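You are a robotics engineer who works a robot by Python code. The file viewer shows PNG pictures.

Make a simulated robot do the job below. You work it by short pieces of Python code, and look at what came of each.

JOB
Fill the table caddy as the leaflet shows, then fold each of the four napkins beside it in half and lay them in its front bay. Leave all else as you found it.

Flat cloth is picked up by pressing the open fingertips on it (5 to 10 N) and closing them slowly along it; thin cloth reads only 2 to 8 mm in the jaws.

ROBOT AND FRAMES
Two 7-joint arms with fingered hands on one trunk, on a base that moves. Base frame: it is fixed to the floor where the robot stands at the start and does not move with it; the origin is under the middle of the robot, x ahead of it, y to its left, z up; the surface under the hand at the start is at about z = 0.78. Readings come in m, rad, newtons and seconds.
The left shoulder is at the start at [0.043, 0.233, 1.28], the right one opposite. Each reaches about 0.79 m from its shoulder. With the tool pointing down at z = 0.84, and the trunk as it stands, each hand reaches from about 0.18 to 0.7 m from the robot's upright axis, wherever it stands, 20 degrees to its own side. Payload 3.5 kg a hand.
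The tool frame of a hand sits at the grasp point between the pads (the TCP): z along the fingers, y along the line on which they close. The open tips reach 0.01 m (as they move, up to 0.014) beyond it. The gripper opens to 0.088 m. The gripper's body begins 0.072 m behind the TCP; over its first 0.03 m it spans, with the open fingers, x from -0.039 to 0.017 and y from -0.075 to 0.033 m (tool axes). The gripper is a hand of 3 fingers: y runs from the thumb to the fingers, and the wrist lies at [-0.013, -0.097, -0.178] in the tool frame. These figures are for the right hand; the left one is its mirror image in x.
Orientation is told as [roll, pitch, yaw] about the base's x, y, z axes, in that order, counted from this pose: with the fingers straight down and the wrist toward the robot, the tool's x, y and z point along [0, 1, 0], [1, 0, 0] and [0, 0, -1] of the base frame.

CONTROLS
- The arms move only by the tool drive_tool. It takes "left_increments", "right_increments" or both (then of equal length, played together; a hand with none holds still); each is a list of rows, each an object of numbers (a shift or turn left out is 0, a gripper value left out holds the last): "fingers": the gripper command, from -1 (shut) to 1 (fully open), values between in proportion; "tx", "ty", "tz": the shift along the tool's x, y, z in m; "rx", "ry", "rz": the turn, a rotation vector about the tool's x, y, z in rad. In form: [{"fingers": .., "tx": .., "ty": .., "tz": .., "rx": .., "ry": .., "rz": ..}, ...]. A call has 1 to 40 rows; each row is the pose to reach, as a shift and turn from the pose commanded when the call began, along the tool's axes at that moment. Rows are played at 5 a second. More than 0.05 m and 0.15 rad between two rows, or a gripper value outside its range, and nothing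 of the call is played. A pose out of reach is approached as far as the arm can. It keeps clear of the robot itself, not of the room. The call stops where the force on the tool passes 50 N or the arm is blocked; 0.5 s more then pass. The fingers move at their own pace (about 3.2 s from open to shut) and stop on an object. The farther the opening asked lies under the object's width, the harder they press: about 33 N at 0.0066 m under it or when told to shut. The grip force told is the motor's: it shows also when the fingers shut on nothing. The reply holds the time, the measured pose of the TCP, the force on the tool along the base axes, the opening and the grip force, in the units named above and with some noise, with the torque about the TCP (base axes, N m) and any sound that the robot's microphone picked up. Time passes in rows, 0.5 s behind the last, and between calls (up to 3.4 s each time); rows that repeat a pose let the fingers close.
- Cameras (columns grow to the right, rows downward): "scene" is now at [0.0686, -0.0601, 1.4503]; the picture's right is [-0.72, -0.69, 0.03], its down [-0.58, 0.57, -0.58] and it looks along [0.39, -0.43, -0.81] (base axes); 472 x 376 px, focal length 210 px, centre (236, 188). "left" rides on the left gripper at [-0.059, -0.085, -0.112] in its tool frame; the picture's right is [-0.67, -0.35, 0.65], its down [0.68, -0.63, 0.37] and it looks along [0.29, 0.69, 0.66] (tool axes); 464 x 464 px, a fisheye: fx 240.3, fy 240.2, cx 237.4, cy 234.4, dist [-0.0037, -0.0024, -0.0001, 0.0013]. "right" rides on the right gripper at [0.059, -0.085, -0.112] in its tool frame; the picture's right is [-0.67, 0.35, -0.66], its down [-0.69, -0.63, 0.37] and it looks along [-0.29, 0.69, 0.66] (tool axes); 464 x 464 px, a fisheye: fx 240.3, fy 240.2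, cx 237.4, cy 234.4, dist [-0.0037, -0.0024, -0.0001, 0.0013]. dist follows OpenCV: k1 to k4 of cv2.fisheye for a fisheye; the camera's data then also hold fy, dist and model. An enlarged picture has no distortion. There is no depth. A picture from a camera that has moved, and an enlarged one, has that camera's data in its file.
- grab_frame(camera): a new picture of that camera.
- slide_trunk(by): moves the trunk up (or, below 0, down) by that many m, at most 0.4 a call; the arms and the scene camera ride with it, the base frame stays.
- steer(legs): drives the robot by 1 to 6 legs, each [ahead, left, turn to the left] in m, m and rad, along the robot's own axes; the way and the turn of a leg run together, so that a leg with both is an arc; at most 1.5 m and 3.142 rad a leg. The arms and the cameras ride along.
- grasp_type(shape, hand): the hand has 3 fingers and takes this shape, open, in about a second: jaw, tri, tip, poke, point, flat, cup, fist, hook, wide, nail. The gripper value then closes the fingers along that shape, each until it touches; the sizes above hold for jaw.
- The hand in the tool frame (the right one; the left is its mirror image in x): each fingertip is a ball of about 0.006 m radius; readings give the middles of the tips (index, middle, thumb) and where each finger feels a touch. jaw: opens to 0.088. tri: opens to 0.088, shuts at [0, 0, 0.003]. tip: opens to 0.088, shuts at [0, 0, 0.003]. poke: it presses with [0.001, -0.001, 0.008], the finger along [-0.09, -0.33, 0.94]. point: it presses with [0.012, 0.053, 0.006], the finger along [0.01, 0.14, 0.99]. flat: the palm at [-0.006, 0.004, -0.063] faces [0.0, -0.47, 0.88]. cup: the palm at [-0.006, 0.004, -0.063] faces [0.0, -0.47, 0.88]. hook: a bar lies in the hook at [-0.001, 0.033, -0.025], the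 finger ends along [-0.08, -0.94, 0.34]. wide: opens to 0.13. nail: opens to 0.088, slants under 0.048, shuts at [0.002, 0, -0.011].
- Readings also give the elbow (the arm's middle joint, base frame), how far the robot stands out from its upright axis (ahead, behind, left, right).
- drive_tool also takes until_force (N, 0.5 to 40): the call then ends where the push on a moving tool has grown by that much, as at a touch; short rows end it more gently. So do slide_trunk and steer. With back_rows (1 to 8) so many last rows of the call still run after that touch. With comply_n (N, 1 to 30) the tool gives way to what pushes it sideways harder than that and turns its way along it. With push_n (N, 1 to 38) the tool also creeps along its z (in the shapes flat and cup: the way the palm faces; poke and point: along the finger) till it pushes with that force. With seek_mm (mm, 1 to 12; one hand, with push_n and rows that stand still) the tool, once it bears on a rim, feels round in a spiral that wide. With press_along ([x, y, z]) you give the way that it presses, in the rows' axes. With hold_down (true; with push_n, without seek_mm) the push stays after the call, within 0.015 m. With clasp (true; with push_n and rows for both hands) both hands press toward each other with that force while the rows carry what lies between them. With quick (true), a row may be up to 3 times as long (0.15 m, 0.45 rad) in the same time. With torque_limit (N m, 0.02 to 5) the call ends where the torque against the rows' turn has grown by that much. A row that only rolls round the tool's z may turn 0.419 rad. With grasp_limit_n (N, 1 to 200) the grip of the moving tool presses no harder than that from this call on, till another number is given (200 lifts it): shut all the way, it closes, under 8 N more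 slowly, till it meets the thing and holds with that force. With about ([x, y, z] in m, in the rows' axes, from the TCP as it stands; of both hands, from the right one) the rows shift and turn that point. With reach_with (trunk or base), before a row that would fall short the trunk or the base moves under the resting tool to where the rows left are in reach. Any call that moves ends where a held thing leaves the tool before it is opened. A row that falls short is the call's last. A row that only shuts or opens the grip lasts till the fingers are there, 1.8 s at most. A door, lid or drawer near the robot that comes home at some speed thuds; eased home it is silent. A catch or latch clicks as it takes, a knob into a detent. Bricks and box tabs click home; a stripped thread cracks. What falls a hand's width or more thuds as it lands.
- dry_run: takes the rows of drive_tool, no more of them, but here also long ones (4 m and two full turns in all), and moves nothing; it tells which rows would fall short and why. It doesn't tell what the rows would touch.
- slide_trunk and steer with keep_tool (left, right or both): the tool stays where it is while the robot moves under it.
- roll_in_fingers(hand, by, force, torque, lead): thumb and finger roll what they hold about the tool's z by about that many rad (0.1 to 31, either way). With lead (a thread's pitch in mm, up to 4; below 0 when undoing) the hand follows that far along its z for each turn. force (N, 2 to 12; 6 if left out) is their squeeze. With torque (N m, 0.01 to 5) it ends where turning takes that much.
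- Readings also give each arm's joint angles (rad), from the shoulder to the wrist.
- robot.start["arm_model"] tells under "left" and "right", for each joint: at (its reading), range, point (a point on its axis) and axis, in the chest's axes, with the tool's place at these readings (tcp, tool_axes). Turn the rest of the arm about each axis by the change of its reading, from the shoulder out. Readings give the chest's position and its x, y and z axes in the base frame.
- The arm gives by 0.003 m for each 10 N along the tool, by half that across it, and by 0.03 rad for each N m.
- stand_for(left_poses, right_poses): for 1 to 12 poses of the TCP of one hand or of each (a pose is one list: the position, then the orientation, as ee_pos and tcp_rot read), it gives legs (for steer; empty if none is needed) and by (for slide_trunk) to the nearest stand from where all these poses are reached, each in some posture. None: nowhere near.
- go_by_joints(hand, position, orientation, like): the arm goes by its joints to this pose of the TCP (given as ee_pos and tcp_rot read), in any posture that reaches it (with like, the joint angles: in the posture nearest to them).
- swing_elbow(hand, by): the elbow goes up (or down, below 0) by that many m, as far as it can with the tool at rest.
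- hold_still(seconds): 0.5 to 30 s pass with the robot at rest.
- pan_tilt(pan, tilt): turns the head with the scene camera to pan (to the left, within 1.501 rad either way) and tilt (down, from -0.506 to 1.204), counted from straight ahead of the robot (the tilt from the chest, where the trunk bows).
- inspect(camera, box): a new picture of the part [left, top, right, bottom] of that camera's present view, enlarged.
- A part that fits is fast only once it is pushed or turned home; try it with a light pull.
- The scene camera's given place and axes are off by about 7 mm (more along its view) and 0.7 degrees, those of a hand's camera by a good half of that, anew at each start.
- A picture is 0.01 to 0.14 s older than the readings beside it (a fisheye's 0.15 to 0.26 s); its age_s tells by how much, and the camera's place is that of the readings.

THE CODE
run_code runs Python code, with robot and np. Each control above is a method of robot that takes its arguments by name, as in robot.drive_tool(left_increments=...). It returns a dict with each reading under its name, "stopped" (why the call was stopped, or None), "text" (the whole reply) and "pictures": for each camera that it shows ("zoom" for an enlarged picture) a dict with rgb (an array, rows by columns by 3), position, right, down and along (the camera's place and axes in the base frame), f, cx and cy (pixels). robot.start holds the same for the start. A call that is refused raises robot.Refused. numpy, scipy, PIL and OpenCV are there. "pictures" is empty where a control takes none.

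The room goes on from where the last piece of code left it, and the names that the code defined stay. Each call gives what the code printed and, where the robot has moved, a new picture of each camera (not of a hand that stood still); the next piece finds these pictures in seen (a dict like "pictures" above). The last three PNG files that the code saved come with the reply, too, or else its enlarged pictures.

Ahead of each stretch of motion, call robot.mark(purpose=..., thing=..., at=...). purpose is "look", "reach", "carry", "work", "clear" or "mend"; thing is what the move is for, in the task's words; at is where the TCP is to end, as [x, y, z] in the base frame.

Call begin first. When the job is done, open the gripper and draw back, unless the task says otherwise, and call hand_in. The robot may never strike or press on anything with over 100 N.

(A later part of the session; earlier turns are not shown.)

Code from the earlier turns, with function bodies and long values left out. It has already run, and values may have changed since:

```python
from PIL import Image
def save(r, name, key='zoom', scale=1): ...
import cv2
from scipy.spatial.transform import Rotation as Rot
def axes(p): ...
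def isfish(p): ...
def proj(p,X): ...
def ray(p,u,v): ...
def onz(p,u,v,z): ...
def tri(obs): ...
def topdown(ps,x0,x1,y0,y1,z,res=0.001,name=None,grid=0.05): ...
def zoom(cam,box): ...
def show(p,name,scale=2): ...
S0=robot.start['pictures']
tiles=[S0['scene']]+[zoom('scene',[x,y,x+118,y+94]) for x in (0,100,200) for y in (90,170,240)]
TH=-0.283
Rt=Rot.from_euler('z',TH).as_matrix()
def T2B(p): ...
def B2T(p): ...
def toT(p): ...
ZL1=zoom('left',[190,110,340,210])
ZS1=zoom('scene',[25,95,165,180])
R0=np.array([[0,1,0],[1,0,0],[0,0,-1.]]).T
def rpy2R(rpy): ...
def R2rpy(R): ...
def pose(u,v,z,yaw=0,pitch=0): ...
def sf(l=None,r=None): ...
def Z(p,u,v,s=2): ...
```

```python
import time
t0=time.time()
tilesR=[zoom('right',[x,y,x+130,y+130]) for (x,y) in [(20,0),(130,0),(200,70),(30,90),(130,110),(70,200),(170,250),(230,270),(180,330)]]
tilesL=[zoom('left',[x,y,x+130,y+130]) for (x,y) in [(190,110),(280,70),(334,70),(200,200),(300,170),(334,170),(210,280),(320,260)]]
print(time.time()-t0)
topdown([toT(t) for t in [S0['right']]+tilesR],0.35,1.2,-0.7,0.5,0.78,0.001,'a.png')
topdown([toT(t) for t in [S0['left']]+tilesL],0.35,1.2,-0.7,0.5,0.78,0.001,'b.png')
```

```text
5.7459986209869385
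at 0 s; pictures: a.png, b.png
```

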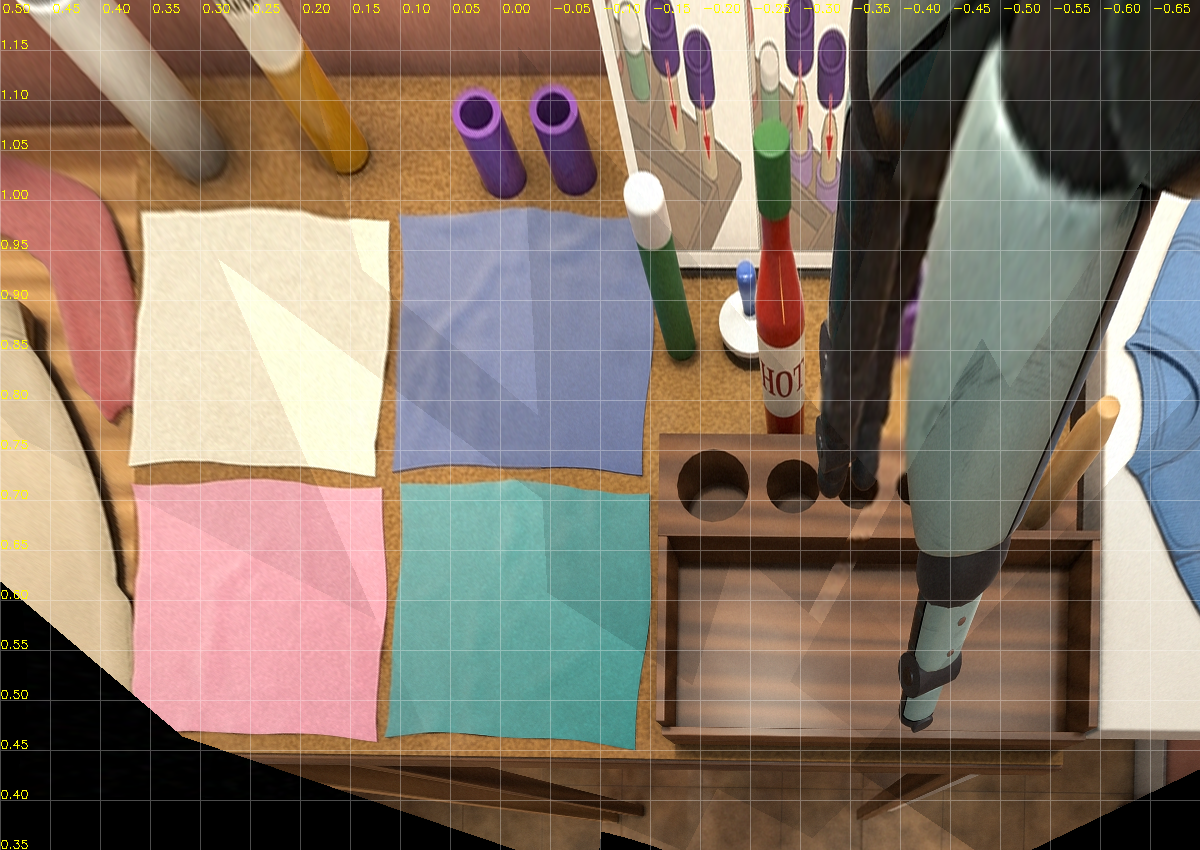

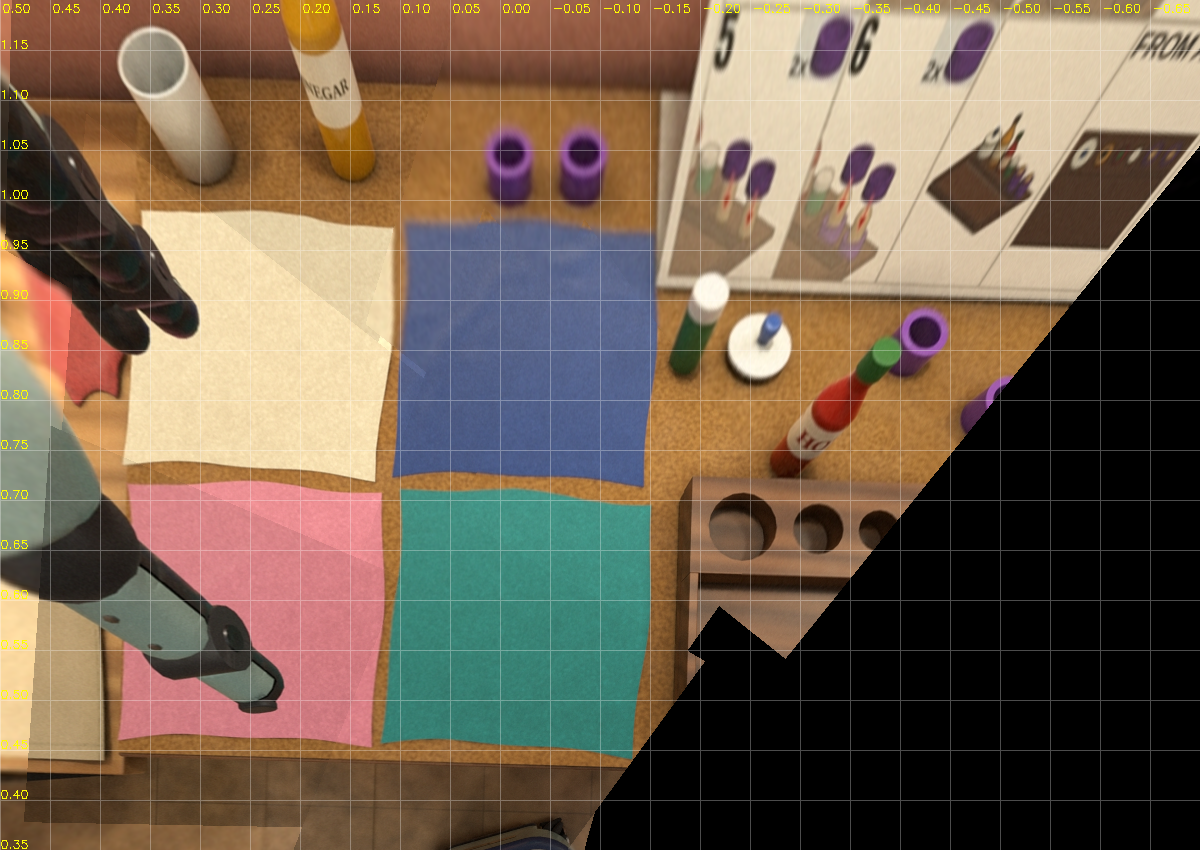

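```python
from scipy.optimize import least_squares
OBS=[]  # (name, cam, stand, pos, axes, dir_cam, sigma_ang)
def addobs_dir(name,cam,stand,p,d,sig=0.002):
    A=axes(p); U,_,Vt=np.linalg.svd(A); A=U@Vt
    OBS.append((name,cam,stand,np.array(p['position'],float),A,A@d/np.linalg.norm(d),sig))
def addrect(cam,stand,p,picks,u1=1.2,v1=0.5,z=0.78,res=0.001,sig=0.002):
    for n,(c,r) in picks.items():
        X=T2B([u1-r*res,v1-c*res,z]); addobs_dir(n,cam,stand,p,X-np.array(p['position']),sig)
def addpix(cam,stand,p,picks,s=1,sig=0.002):
    for n,(c,r) in picks.items():
        o,d=ray(p,(c+0.5)/s-0.5,(r+0.5)/s-0.5); addobs_dir(n,cam,stand,p,d,sig)
addrect('scene',0,S0['scene'],dict(n_cFL=(145,217),n_cNL=(132,471),n_cNR=(382,479),n_pFL=(137,491),n_pFR=(389,490),n_pNL=(133,744),n_pNR=(383,746),n_bFL=(406,219),n_bNL=(400,474),n_bNR=(651,475),n_tFL=(408,487),n_tFR=(660,495),n_tNL=(393,741),n_tNR=(646,751),h1=(746.5,498),h2=(821,498),h3=(882,498),h4=(935,498),hFL=(696,452),cup=(174,69),rA=(510,143),rB=(583,140),shk=(705,263),knob=(773,298),lid=(765,327),hot=(852,297),rC=(927,304),rD=(1014,369),p1=(1030,448),p2=(1103,448)),sig=0.0012)
addrect('right',0,S0['right'],dict(n_cFL=(142,213),n_cFR=(389,221),n_cNL=(129,466),n_cNR=(375,476),n_pFL=(134,485),n_pFR=(382,488),n_pNR=(377,741),n_bFL=(399,215),n_bNL=(392,472),n_bNR=(642,476),n_tFL=(400,483),n_tFR=(650,494),n_tNL=(385,737),n_tNR=(635,750),h1=(713,485),h2=(793,486),hFL=(660,435),rA=(476,109),rB=(553,106),shk=(643,188),hot=(771,136),knob=(745,269),p2=(1108,405)),sig=0.0018)
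addrect('left',0,S0['left'],dict(n_cFL=(142,211),n_cFR=(394,228),n_cNL=(123,464),n_cNR=(376,482),n_pFL=(128,485),n_pFR=(381,493),n_pNL=(118,740),n_pNR=(372,746),n_bNL=(393,477),n_bNR=(643,487),n_tFL=(401,489),n_tFR=(650,505),n_tNL=(382,742),n_tNR=(632,760),h1=(742,526),h2=(818,528),hFL=(693,478),cup=(152,62),rA=(508,151),rB=(584,151),shk=(711,290),knob=(772,321),lid=(759,346),hot=(887,351),rC=(925,331)),sig=0.0018)
CAMS=['scene','left','right']; CAL={c:np.zeros(6) for c in CAMS}; STAND={0:np.zeros(3)}; STANDC={0:np.zeros(2)}
PTS={}; GZ={}; ZPRIOR={'table':(0.78,0.005)}
def group(n):
    if n.startswith('n_'): return 'table'
    if n in('h1','h2','h3','h4','hFL'): return 'deck'
    if n in('rA','rB','rC','rD'): return 'ring'
    if n in('p1','p2'): return 'peg'
    return None
def corr(pos,A,cal,st=np.zeros(3),c=np.zeros(2)):
    pos2=pos+A.T@cal[:3]; A2=(A.T@Rot.from_rotvec(cal[3:]).as_matrix()).T
    Rz=Rot.from_euler('z',st[2]).as_matrix(); c3=np.array([c[0],c[1],0])
    return Rz@(pos2-c3)+c3+np.array([st[0],st[1],0]), A2@Rz.T
def BA(verbose=True,ref=0):
    names=sorted({o[0] for o in OBS}); ni={n:i for i,n in enumerate(names)}
    gs=sorted({group(n) for n in names}-{None}); sts=[s for s in STAND if s!=ref]
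    P0=[]
    for n in names:
        if n in PTS: P0.append(PTS[n]); continue
        o=[o for o in OBS if o[0]==n][0]; d=o[5]@o[4]; P0.append(o[3]+d*(0.80-o[3][2])/d[2])
    x0=np.concatenate([CAL[c] for c in CAMS]+[STAND[s] for s in sts]+[[GZ.get(g,0.8) for g in gs]]+P0)
    keys={}
    for i,o in enumerate(OBS): keys.setdefault((o[1],o[2],o[3].tobytes(),o[4].tobytes()),[]).append(i)
    G=[(OBS[ii[0]],np.array([ni[OBS[i][0]] for i in ii]),np.array([OBS[i][5] for i in ii]),np.array([OBS[i][6] for i in ii]),ii) for ii in keys.values()]
    def unpack(x):
        cal={c:x[6*i:6*i+6] for i,c in enumerate(CAMS)}; k=18
        st={ref:np.zeros(3)}
        for s in sts: st[s]=x[k:k+3]; k+=3
        gz=dict(zip(gs,x[k:k+len(gs)])); k+=len(gs)
        return cal,st,gz,x[k:].reshape(-1,3)
    def f(x,rep=False):
        cal,st,gz,P=unpack(x); r=[]; E=np.zeros(len(OBS))
        for o,idx,D,sg,ii in G:
            pos,A=corr(o[3],o[4],cal[o[1]],st[o[2]],STANDC[o[2]]); c=(P[idx]-pos)@A.T; L=np.linalg.norm(c,axis=1,keepdims=True)
            e=(c/L-D); r.append((e/sg[:,None]).ravel()); E[ii]=np.linalg.norm(e*L,axis=1)
        if rep: return E
        for c in CAMS:
            k=1 if c=='scene' else 0.55
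            r.append(cal[c][:3]/(k*np.array([0.004,0.004,0.006]))); r.append(cal[c][3:]/(k*0.008))
        for s in sts: r.append(st[s]/np.array([0.01,0.01,0.01]))
        r.append(np.array([(P[ni[n],2]-gz[group(n)])/0.0005 if group(n) else (P[ni[n],2]-0.82)/0.3 for n in names]))
        r.append(np.array([(gz[g]-ZPRIOR.get(g,(0.8,1))[0])/ZPRIOR.get(g,(0.8,1))[1] for g in gs]))
        return np.concatenate(r)
    s=least_squares(f,x0,loss='soft_l1',f_scale=2.0,x_scale=0.001)
    cal,st,gz,P=unpack(s.x); CAL.update(cal); STAND.update(st); GZ.update(gz); PTS.update(dict(zip(names,P)))
    E=f(s.x,True)
    if verbose:
        print('rms mm',np.sqrt((E**2).mean())*1e3,[(OBS[i][0],OBS[i][1],OBS[i][2],round(E[i]*1e3,1)) for i in np.argsort(-E)[:6]])
        print(CAL,STAND,GZ)
        for n in names:
            if not n.startswith('n_') and not n.startswith('_'): print(n,B2T(PTS[n]))
def C(p,cam,stand=None):
    q=dict(p); A=axes(p); U,_,Vt=np.linalg.svd(A); A=U@Vt
    pos,A=corr(np.array(p['position'],float),A,CAL[cam]) if stand is None else corr(np.array(p['position'],float),A,CAL[cam],STAND[stand],STANDC[stand])
    q['position']=pos; q['right'],q['down'],q['along']=A; return q
BA()
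for n in PTS:
    if n.startswith('n_'): print(n,B2T(PTS[n]))
```

```text
rms mm 0.49467620621928143 [('rB', 'scene', 0, np.float64(1.2)), ('n_bNR', 'scene', 0, np.float64(1.0)), ('n_pNR', 'scene', 0, np.float64(0.9)), ('n_cFL', 'right', 0, np.float64(0.9)), ('shk', 'scene', 0, np.float64(0.9)), ('p2', 'scene', 0, np.float64(0.9))]
{'scene': array([-0.0037,  0.0042,  0.0036, -0.0037, -0.0055,  0.0127]), 'left': array([-0.0005, -0.0028,  0.0007, -0.0039, -0.0013, -0.0111]), 'right': array([-0.0011,  0.0015, -0.0031, -0.0003, -0.003 ,  0.0048])} {0: array([0., 0., 0.])} {'deck': np.float64(0.8182293702494111), 'peg': np.float64(0.861014282426077), 'ring': np.float64(0.806330112881751), 'table': np.float64(0.7824493409695201)}
cup [1.0396 0.2966 0.8428]
h1 [ 0.6618 -0.2253  0.8182]
h2 [ 0.6606 -0.2946  0.8182]
h3 [ 0.6597 -0.3514  0.8182]
h4 [ 0.6588 -0.4005  0.8182]
hFL [ 0.7054 -0.1794  0.8182]
hot [ 0.7447 -0.2861  0.9032]
knob [ 0.8536 -0.2529  0.815 ]
lid [ 0.8507 -0.2523  0.7936]
p1 [ 0.6614 -0.4575  0.861 ]
p2 [ 0.6602 -0.5191  0.861 ]
rA [ 1.0191 -0.0066  0.8063]
rB [ 1.0202 -0.0773  0.8063]
rC [ 0.8547 -0.4021  0.8064]
rD [ 0.7909 -0.4828  0.8063]
shk [ 0.8468 -0.1823  0.8475]
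n_bFL [0.9792 0.0986 0.7825]
n_bNL [0.7245 0.1065 0.7825]
n_bNR [ 0.7183 -0.1429  0.7825]
n_cFL [0.9868 0.3594 0.7824]
n_cFR [0.9734 0.1084 0.7825]
n_cNL [0.7336 0.3743 0.7824]
n_cNR [0.7198 0.1237 0.7825]
n_pFL [0.7134 0.3692 0.7824]
n_pFR [0.7087 0.1177 0.7825]
n_pNL [0.46   0.3751 0.7825]
n_pNR [0.4559 0.1246 0.7823]
n_tFL [0.7126 0.0984 0.7825]
n_tFR [ 0.7    -0.1508  0.7824]
n_tNL [0.46   0.1148 0.7825]
n_tNR [ 0.4457 -0.1351  0.7825]
at 0 s; pictures: none, as the robot has not moved
```

```python
show(zoom('scene',[0,200,280,376]),'a.png')
show(zoom('left',[330,340,464,464]),'b.png')
show(zoom('right',[0,60,200,420]),'c.png')
sf([pose(1.4,0.0,0.83)])
sf([pose(1.2,0.0,0.83)])
sf([pose(1.1,0.0,0.83)])
sf([pose(1.0,0.0,0.83)])
sf([pose(0.9,0.0,0.83)])
sf([pose(0.8,0.0,0.83)])
```

```text
legs: None
by: None
legs: [[0.3, -0.075, 0.0], [0.0, 0.0, -1.047]]
by: -0.2
legs: [[0.3, -0.075, 0.0], [0.0, 0.0, -1.047]]
by: -0.2
legs: [[0.3, -0.225, 0.0], [0.0, 0.0, -0.262]]
by: -0.2
legs: [[0.3, -0.15, 0.0]]
by: -0.2
legs: [[0.15, -0.15, 0.0]]
by: -0.3
at 0 s; pictures: scene, a.png, b.png, c.png
```

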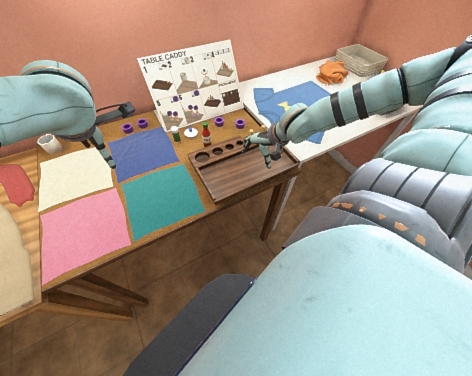

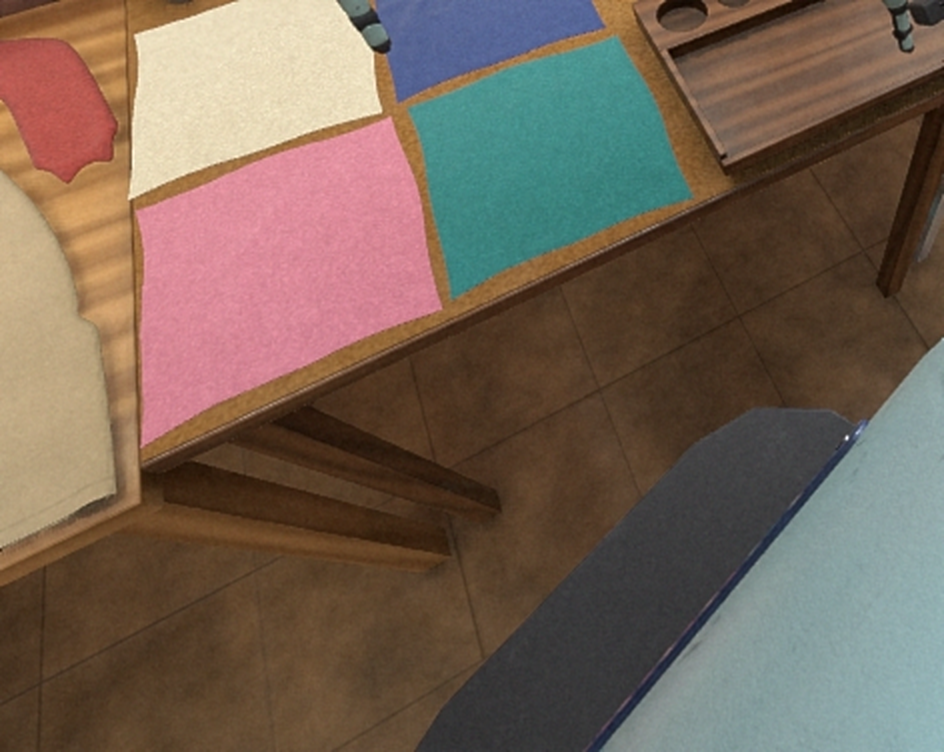

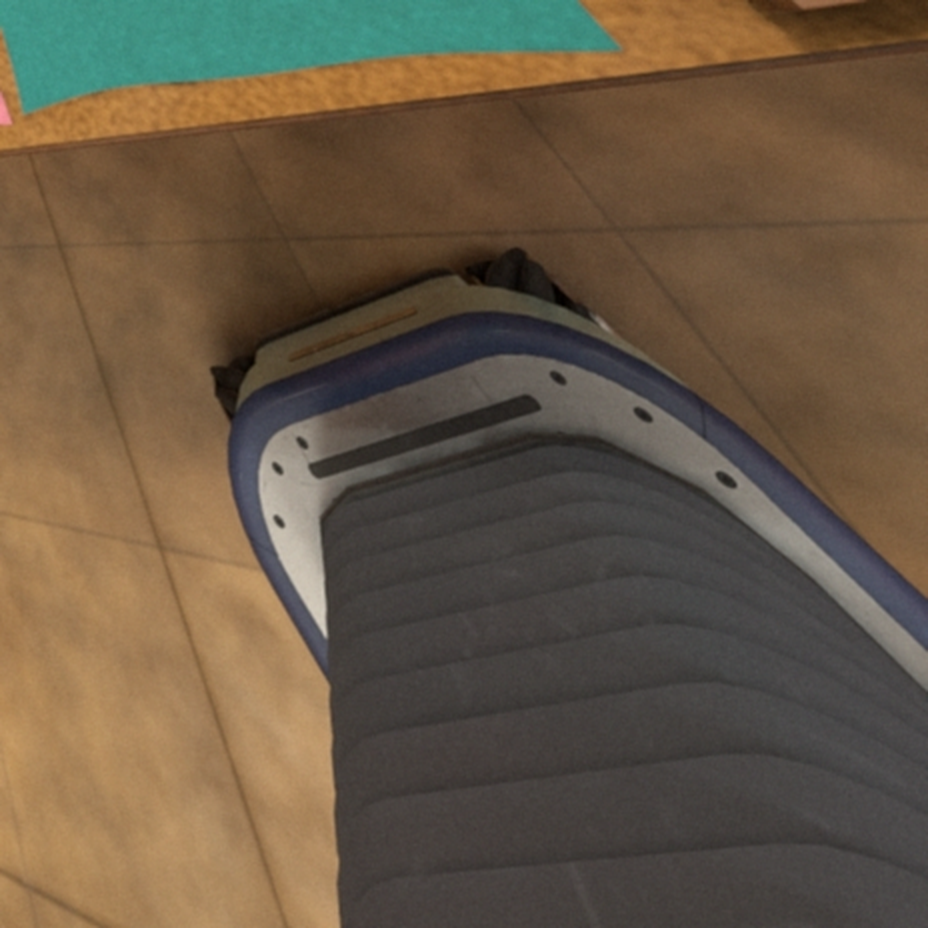

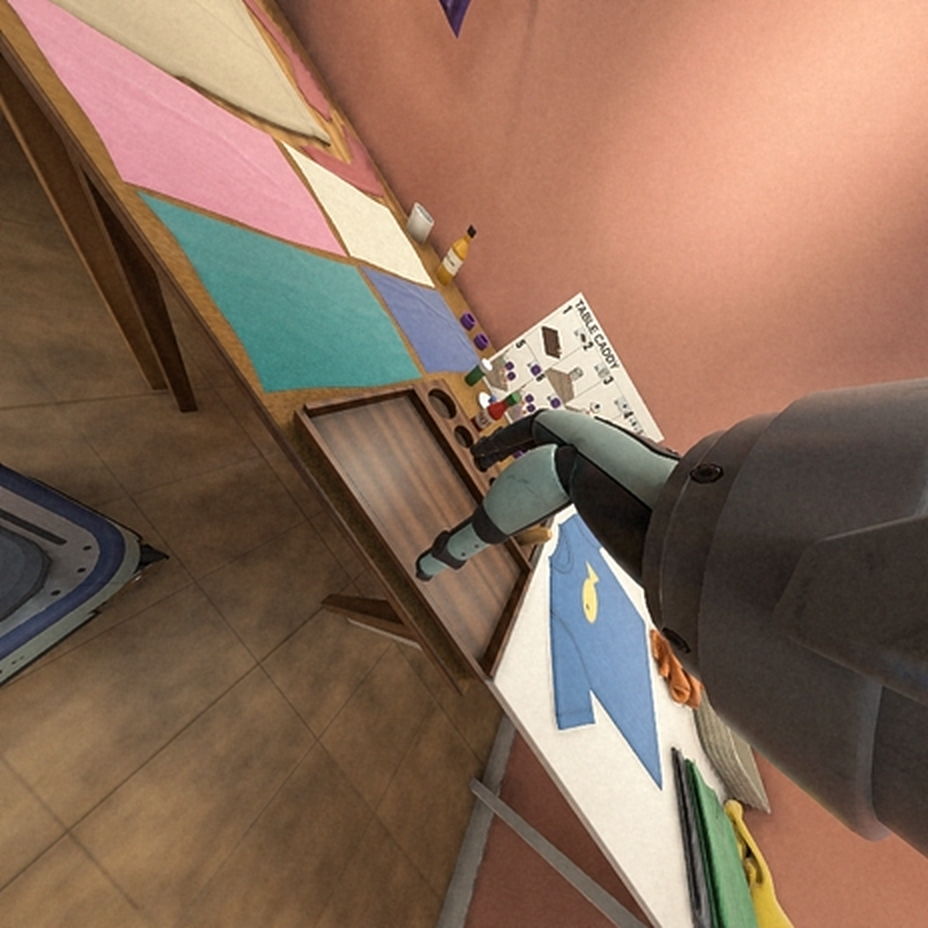

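```python
sf([[-1.5,0,0.83,0,0,3.14]])
sf([[-0.3,1.4,0.83,0,0,1.57]])
sf([pose(1.0,0.9,0.83)])
sf([pose(1.0,-0.9,0.83)])
sf([pose(1.3,0.0,0.83)])
zl=zoom('left',[350,360,464,464]); show(zl,'a.png')
zr=zoom('right',[0,230,70,350]); show(zr,'b.png')
zs=zoom('scene',[120,260,270,376]); show(zs,'c.png')
```

```text
legs: None
by: None
legs: [[-0.225, 0.675, 0.0]]
by: -0.1
legs: [[0.45, 0.6, 0.0], [0.0, 0.0, -0.262]]
by: -0.3
legs: [[0.075, -1.05, 0.0], [0.0, 0.0, -0.262]]
by: -0.2
legs: None
by: None
at 0 s; pictures: scene, a.png, b.png, c.png
```

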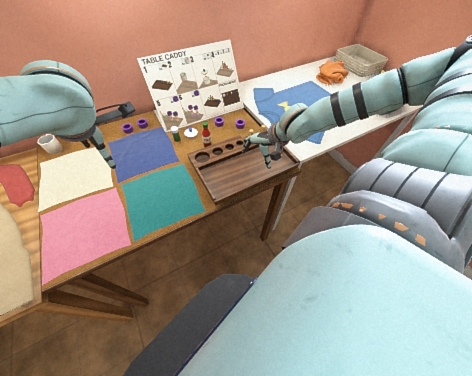

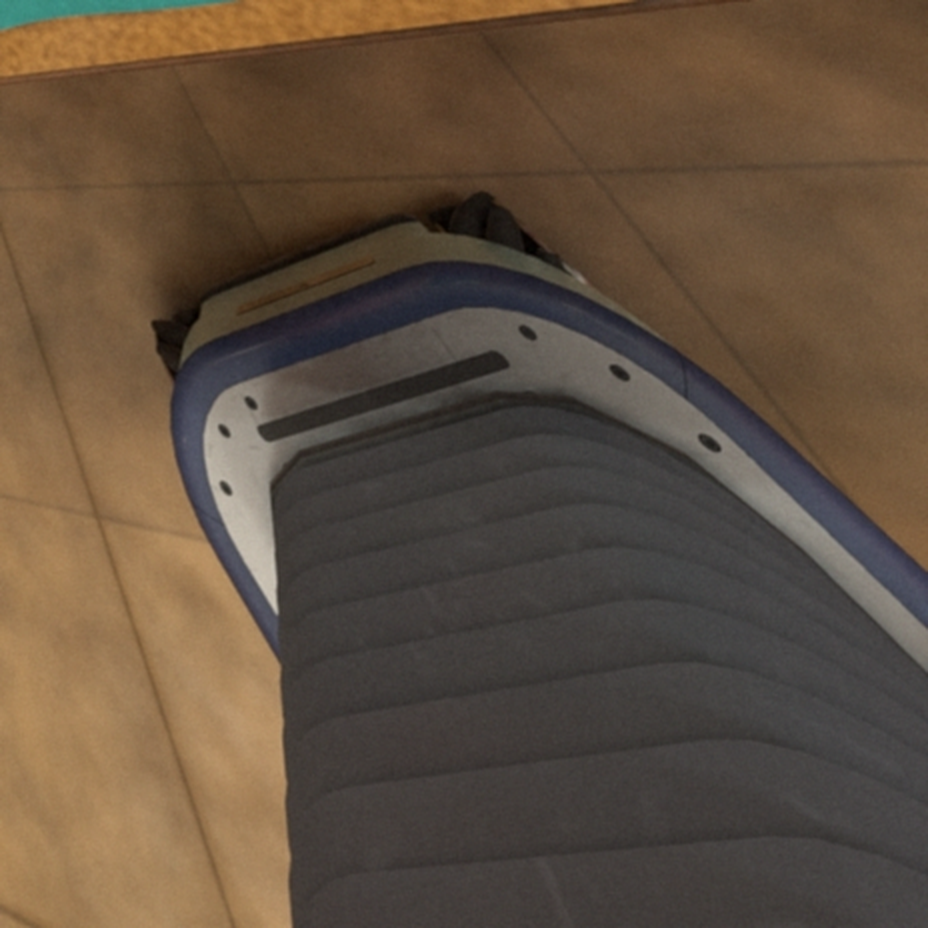

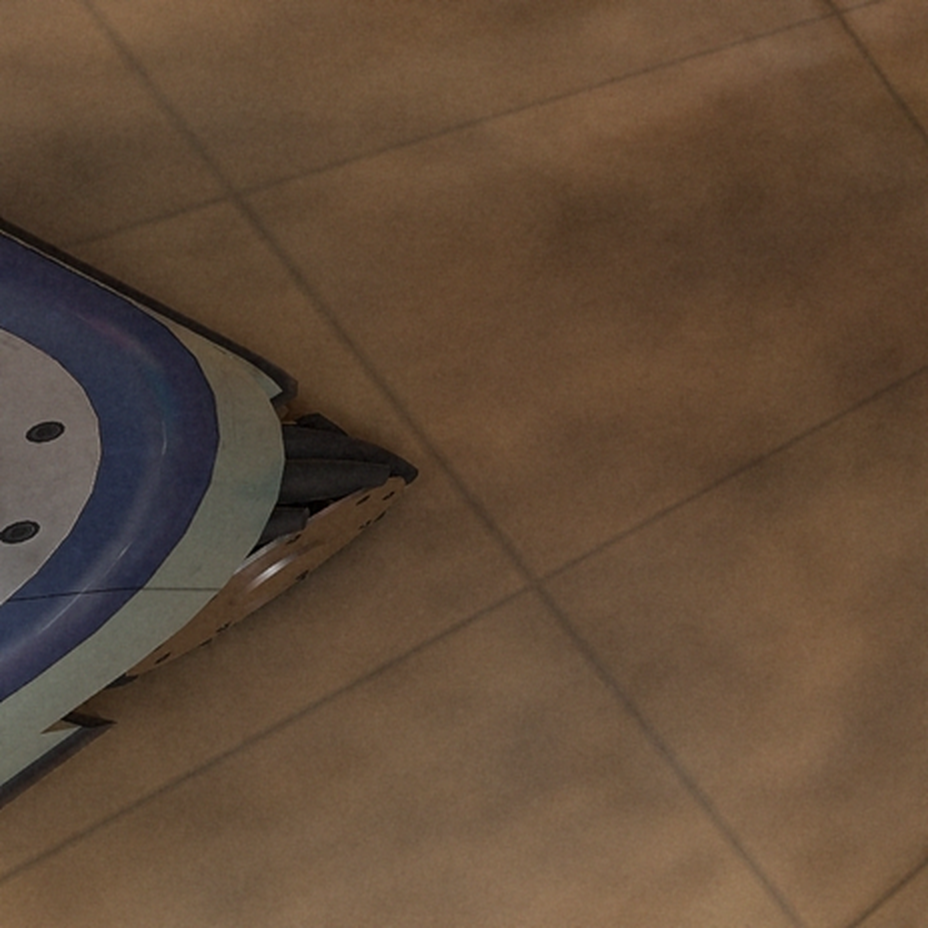

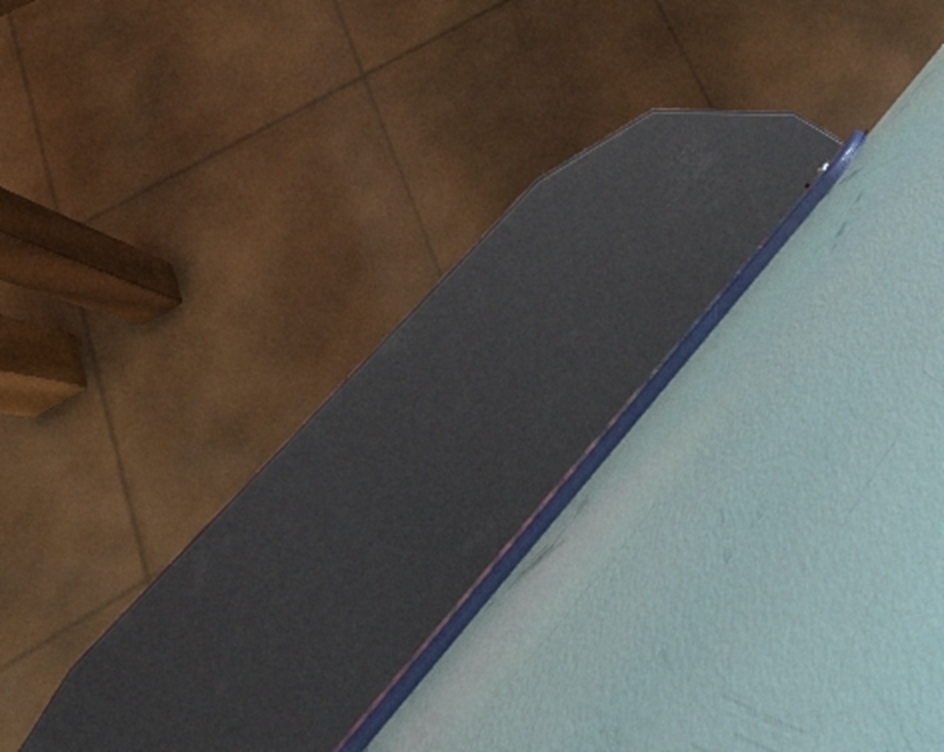

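```python
p=C(zs,'scene')
for z in (0.8,0.85,0.9,0.95,1.0,1.05):
    print(z,[onz(*Z(p,*a),z)[:2] for a in [(73,668),(537,182),(651,110),(795,113)]])
p=C(zl,'left')
for z in (0.2,0.25,0.3,0.35):
    print(z,[onz(*Z(p,*a),z)[:2] for a in [(272,484),(298,452),(503,392),(570,398),(262,432),(500,360),(250,402),(528,332)]])
for z in (0.7,0.8,0.9):
    print(z,[onz(*Z(p,*a),z)[:2] for a in [(291,897),(325,872),(770,835)]])
AM=robot.start['arm_model']
def fk(h,q,full=False):
    m=AM[h]; R=np.eye(3); t=np.zeros(3); pts=[]; axs=[]
    for i in range(7):
        p=np.array(m['point'][i]); a=np.array(m['axis'][i]); a=a/np.linalg.norm(a)
        pw=R@p+t; aw=R@a; pts.append(pw); axs.append(aw)
        Ri=Rot.from_rotvec(aw*(q[i]-m['at'][i])).as_matrix()
        R=Ri@R; t=Ri@(t-pw)+pw
    P=R@np.array(m['tcp'])+t; Rr=R@np.array(m['tool_axes']).T
    return (P,Rr,np.array(pts),np.array(axs)) if full else (P,Rr)
st=robot.start
for h in('left','right'):
    P,R=fk(h,st[h+'_joint angles']); A=np.array(st['chest axes'])
    print(A.T@P+st['chest position'],A@P+st['chest position'],st[h+'_ee_pos']); print(A.T@R)
```

```text
0.8 [array([0.2052, 0.1409]), array([ 0.2061, -0.0903]), array([ 0.1913, -0.1472]), array([ 0.1423, -0.1924])]
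0.85 [array([0.1947, 0.1256]), array([ 0.1956, -0.0877]), array([ 0.1819, -0.1401]), array([ 0.1367, -0.1818])]
0.9 [array([0.1842, 0.1102]), array([ 0.1851, -0.0851]), array([ 0.1725, -0.1331]), array([ 0.1311, -0.1713])]
0.95 [array([0.1738, 0.0949]), array([ 0.1745, -0.0825]), array([ 0.1631, -0.1261]), array([ 0.1255, -0.1608])]
1.0 [array([0.1633, 0.0796]), array([ 0.164 , -0.0798]), array([ 0.1537, -0.1191]), array([ 0.12  , -0.1503])]
1.05 [array([0.1529, 0.0643]), array([ 0.1534, -0.0772]), array([ 0.1443, -0.1121]), array([ 0.1144, -0.1397])]
0.2 [array([0.1377, 0.1331]), array([0.1497, 0.0955]), array([ 0.1493, -0.0784]), array([ 0.1382, -0.1146]), array([0.1651, 0.1131]), array([ 0.1641, -0.0941]), array([0.1827, 0.1062]), array([ 0.1728, -0.1265])]
0.25 [array([0.1523, 0.1186]), array([0.1636, 0.0829]), array([ 0.1633, -0.0823]), array([ 0.1527, -0.1168]), array([0.1784, 0.0997]), array([ 0.1773, -0.0973]), array([0.195 , 0.0931]), array([ 0.1856, -0.1281])]
0.3 [array([0.1668, 0.1042]), array([0.1776, 0.0703]), array([ 0.1773, -0.0863]), array([ 0.1673, -0.119 ]), array([0.1916, 0.0862]), array([ 0.1906, -0.1005]), array([0.2074, 0.08  ]), array([ 0.1985, -0.1296])]
0.35 [array([0.1814, 0.0897]), array([0.1916, 0.0577]), array([ 0.1913, -0.0903]), array([ 0.1818, -0.1211]), array([0.2048, 0.0727]), array([ 0.2039, -0.1037]), array([0.2197, 0.0669]), array([ 0.2113, -0.1312])]
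0.7 [array([0.194 , 0.0775]), array([0.1981, 0.0591]), array([ 0.1979, -0.0875])]
0.8 [array([0.2407, 0.0311]), array([0.2441, 0.0163]), array([ 0.2439, -0.1014])]
0.9 [array([ 0.2875, -0.0153]), array([ 0.29  , -0.0265]), array([ 0.2899, -0.1154])]
[ 0.5131 -0.0956  1.0996] [ 0.5248 -0.0963  1.1465] [0.5148, -0.098, 1.0967]
[[-0.002   1.      0.0029]
 [ 1.      0.002  -0.0026]
 [-0.0026  0.0029 -1.    ]]
[ 0.3365 -0.4464  0.9497] [ 0.3617 -0.4477  0.9833] [0.3384, -0.4483, 0.9471]
[[-0.0017  1.      0.0009]
 [ 1.      0.0016 -0.0044]
 [-0.0045  0.0009 -1.0001]]
at 0 s; pictures: none, as the robot has not moved
```

```python
def ik(h,P,R,q0,w=0.003,margin=0.05):
    lo=np.array(AM[h]['range'])[:,0]+margin; hi=np.array(AM[h]['range'])[:,1]-margin
    q=np.clip(np.array(q0,float),lo,hi)
    for it in range(120):
        p,r,pts,axs=fk(h,q,True)
        e=np.concatenate([P-p,0.25*Rot.from_matrix(R@r.T).as_rotvec()])
        if np.linalg.norm(e)<1e-4: break
        J=np.concatenate([np.cross(axs,p-pts),0.25*axs],1).T
        act=np.ones(7)
        for _ in range(3):
            Ja=J*act; dq=Ja.T@np.linalg.solve(Ja@Ja.T+(1e-4+0.02*e@e)*np.eye(6),e)
            bad=((q<=lo+1e-6)&(dq<0))|((q>=hi-1e-6)&(dq>0))
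            if not bad.any(): break
            act[bad]=0
        m=np.abs(dq).max()
        if m>0.25: dq*=0.25/m
        q=np.clip(q+dq,lo,hi)
    return q,np.linalg.norm(e),pts
ST=robot.start
def cur(h,s=None):
    s=s or ST
    return np.array(s[h+'_ee_pos']),rpy2R(s[h+'_tcp_rot'])
def mkrow(P0,Rc,P,R,f=None):
    t=Rc.T@(np.asarray(P)-P0); rv=Rot.from_matrix(Rc.T@R).as_rotvec()
    d=dict(zip(['tx','ty','tz','rx','ry','rz'],[float(round(x,5)) for x in (*t,*rv)]))
    if f is not None: d['fingers']=float(np.clip(f,-1,1))
    return d
P0,Rc=cur('left')
for x in (0.70,0.74,0.78,0.82,0.86):
    o=robot.dry_run(left_increments=[mkrow(P0,Rc,[x,0.233,0.83],R0)]); print(x,o['text'])
for x in (0.68,0.70,0.72,0.74,0.76,0.78):
    A=np.array(ST['chest axes']); cp=np.array(ST['chest position'])+[0,0,-0.25]
    q,e,_=ik('left',A@(np.array([x,0.233,0.83])-cp),A@R0,ST['left_joint angles']); print(x,q,e)
```

```text
0.7 left hand would fall short: row 1 (row 1: the arm is stretched; short by 0.045 m and 0.0 rad; the last pose is in reach with the trunk moved by -0.15 m; with reach_with the robot looks for a place from which the rows are in reach)
left fingertips at the last pose, as now bent (base frame): [[0.747, 0.229, 0.829], [0.748, 0.243, 0.828], [0.648, 0.234, 0.83]]
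0.74 left hand would fall short: row 1 (row 1: the arm is stretched; short by 0.104 m and 0.0 rad; the last pose is in reach with the trunk moved by -0.2 m; with reach_with the robot looks for a place from which the rows are in reach)
left fingertips at the last pose, as now bent (base frame): [[0.787, 0.229, 0.829], [0.788, 0.243, 0.828], [0.688, 0.234, 0.83]]
0.78 left hand would fall short: row 1 (row 1: the arm is stretched; short by 0.158 m and 0.0 rad; the last pose is in reach with the trunk moved by -0.25 m; with reach_with the robot looks for a place from which the rows are in reach)
left fingertips at the last pose, as now bent (base frame): [[0.827, 0.229, 0.829], [0.828, 0.243, 0.828], [0.728, 0.234, 0.83]]
0.82 left hand would fall short: row 1 (row 1: the arm is stretched; short by 0.21 m and 0.0 rad; the last pose is in reach with the trunk moved by -0.25 m; with reach_with the robot looks for a place from which the rows are in reach)
left fingertips at the last pose, as now bent (base frame): [[0.867, 0.229, 0.829], [0.868, 0.243, 0.828], [0.768, 0.234, 0.83]]
0.86 left hand would fall short: row 1 (row 1: the arm is stretched; short by 0.258 m and 0.0 rad; no clear posture reaches the last pose from here; it does with the base 0.1 m ahead and 0.0 to the left and the trunk moved by -0.3; with reach_with the robot looks for a place from which the rows are in reach)
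left fingertips at the last pose, as now bent (base frame): [[0.907, 0.229, 0.829], [0.908, 0.243, 0.828], [0.808, 0.234, 0.83]]
0.68 [ 1.5363  0.819  -1.4865  1.0229  1.6509 -1.0319  0.932 ] 7.996858664464427e-05
0.7 [ 1.5308  0.7251 -1.451   0.8325  1.7013 -1.033   0.8041] 1.3345422022781493e-05
0.72 [ 1.5317  0.5898 -1.3936  0.5579  1.7629 -1.0398  0.6227] 3.505904568207214e-05
0.74 [ 1.5592  0.3595 -1.3339  0.0849  1.8912 -1.0353  0.3106] 0.013397370645079594
0.76 [ 1.5514  0.5178 -1.5446  0.4099  1.9311 -0.9425  0.5028] 0.03157353086781794
0.78 [ 1.5149  0.4772 -1.409   0.3431  1.8263 -0.9683  0.4725] 0.054437663401177235
at 0 s; pictures: scene
```

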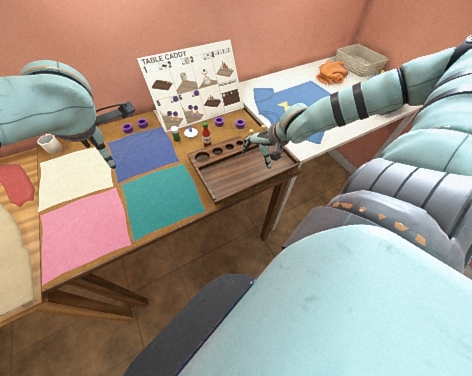

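```python
def brief(o,hs=('left','right')):
    print('t',o['clock'],'stopped',o['stopped'],'base',o['robot x, y, heading'],'chest',o['chest position'],'trunk',o['trunk travel left (down, up)'])
    for h in hs:
        print(h,'T',B2T(o[h+'_ee_pos']),'rpy',np.array(o[h+'_tcp_rot'])-[0,0,TH],'F',B2T(o[h+'_wrist_force']).round(1),'open',o[h+'_opening'],'grip',o[h+'_grasp_force'],'elbow',B2T(o[h+'_elbow']).round(3),'q',o[h+'_joint angles'])
    for l in o['text'].split('\n'):
        if any(k in l for k in('sound','touch','short','stop','heard','left the','slip')): print('  !',l)
robot.mark(purpose='reach',thing='white pot (leaflet step 2)',at=[float(x) for x in T2B([1.04,0.297,0.825])])
ST=robot.steer(legs=[[0.242,-0.035,TH]]); brief(ST); print(ST['text'])
```

```text
t 2.4 stopped None base [0.2361, -0.068, -0.282] chest [0.2219, -0.0681, 1.2566] trunk [-0.332, 0.123]
left T [ 0.7616 -0.0971  1.0965] rpy [0.002 0.002 0.004] F [ 1.1 -1.7  0.7] open 0.0876 grip 0.0 elbow [0.58  0.186 1.341] q [1.855, 0.318, -1.581, 1.388, 1.627, -1.487, 2.009]
right T [ 0.5865 -0.448   0.9465] rpy [0.    0.002 0.004] F [-1.1 -1.1  2.4] open 0.0876 grip 0.0 elbow [ 0.273 -0.539  1.303] q [-0.433, 1.765, -0.168, 2.108, 0.82, -0.508, 1.203]
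clock: 2.4
left_ee_pos: [0.7042, -0.3059, 1.0965]
left_tcp_rot: [0.002, 0.002, -0.279]
left_wrist_force: [0.6, -1.9, 0.7]
left_wrist_torque: [0.32, 0.24, 0.1]
left_opening: 0.0876
left_grasp_force: 0.0
left_shape: jaw
left_fingertips: [[-0.0053, 0.0485, 0.0016], [0.0099, 0.0495, 0.0027], [0.0, -0.0502, 0.0007]]
left_joint angles: [1.855, 0.318, -1.581, 1.388, 1.627, -1.487, 2.009]
left_elbow: [0.609, 0.017, 1.341]
right_ee_pos: [0.4381, -0.594, 0.9465]
right_tcp_rot: [0.0, 0.002, -0.279]
right_wrist_force: [-1.4, -0.7, 2.4]
right_wrist_torque: [0.04, -0.01, 0.01]
right_opening: 0.0876
right_grasp_force: 0.0
right_shape: jaw
right_fingertips: [[0.0045, 0.0492, 0.0017], [-0.0094, 0.0502, 0.0024], [-0.0001, -0.0498, 0.0009]]
right_joint angles: [-0.433, 1.765, -0.168, 2.108, 0.82, -0.508, 1.203]
right_elbow: [0.112, -0.5941, 1.303]
trunk travel left (down, up): [-0.332, 0.123]
robot x, y, heading: [0.2361, -0.068, -0.282]
stands out: [0.58, 0.23, 0.3, 0.61]
chest position: [0.2219, -0.0681, 1.2566]
chest axes: [[0.96, -0.2763, -0.0449], [0.2767, 0.961, 0.0024], [0.0425, -0.0148, 0.999]]
head pan, tilt: [-0.803, 0.92]
at 2 s; pictures: scene, right, left
```

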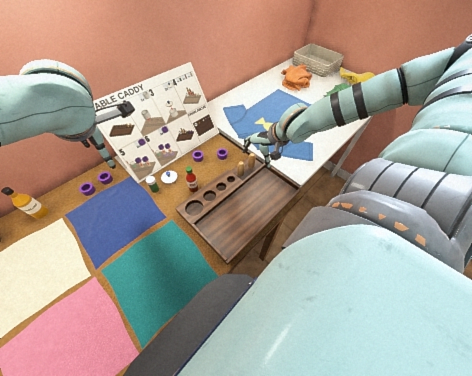

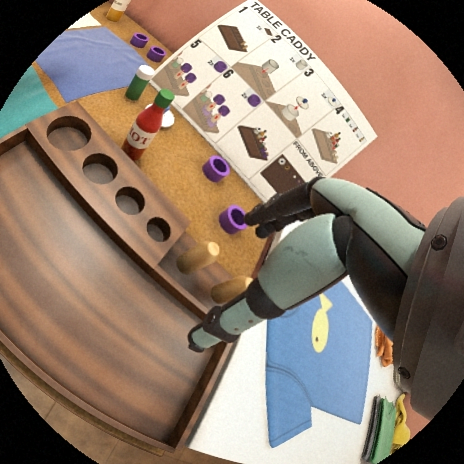

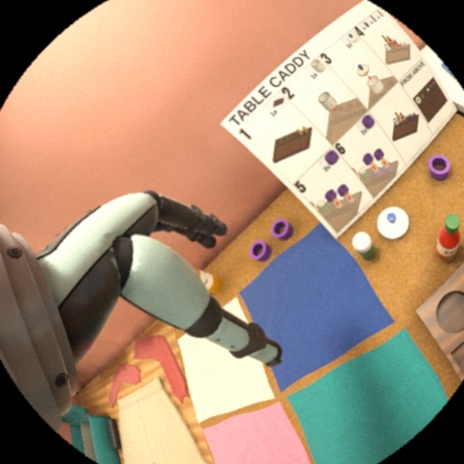

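```python
def look_at(cam,Xt,half,base=None,minpx=60):
    """zoom on table-frame point with half-size (m)"""
    p=base or seen[cam]; X=T2B(Xt); pts=[X+half*np.array(d) for d in [(1,0,0),(-1,0,0),(0,1,0),(0,-1,0),(0,0,.6),(0,0,-.6)]]
    uv=proj(C(p,cam),np.array(pts)); H,W=p['rgb'].shape[:2]
    c=(uv.min(0)+uv.max(0))/2; s=np.maximum((uv.max(0)-uv.min(0))/2,minpx/2)
    b=[max(0,c[0]-s[0]),max(0,c[1]-s[1]),min(W,c[0]+s[0]),min(H,c[1]+s[1])]
    return zoom(cam,b)
V1=dict(seen)
A1={}
for cam in CAMS:
    A1[cam]=[seen[cam]]
    for X in [(0.7,-0.25,0.82),(0.7,-0.43,0.82),(0.85,-0.25,0.81),(0.82,-0.45,0.81),(1.0,-0.04,0.8),(0.75,-0.1,0.78)]:
        try: A1[cam].append(look_at(cam,X,0.11))
        except Exception as e: print(cam,X,e)
for cam,n in zip(CAMS,'abc'):
    topdown([toT(t) for t in A1[cam]],0.6,1.1,-0.62,0.04,0.818,0.0005,n+'.png',grid=0.1)
```

```text
at 2 s; pictures: a.png, b.png, c.png
```

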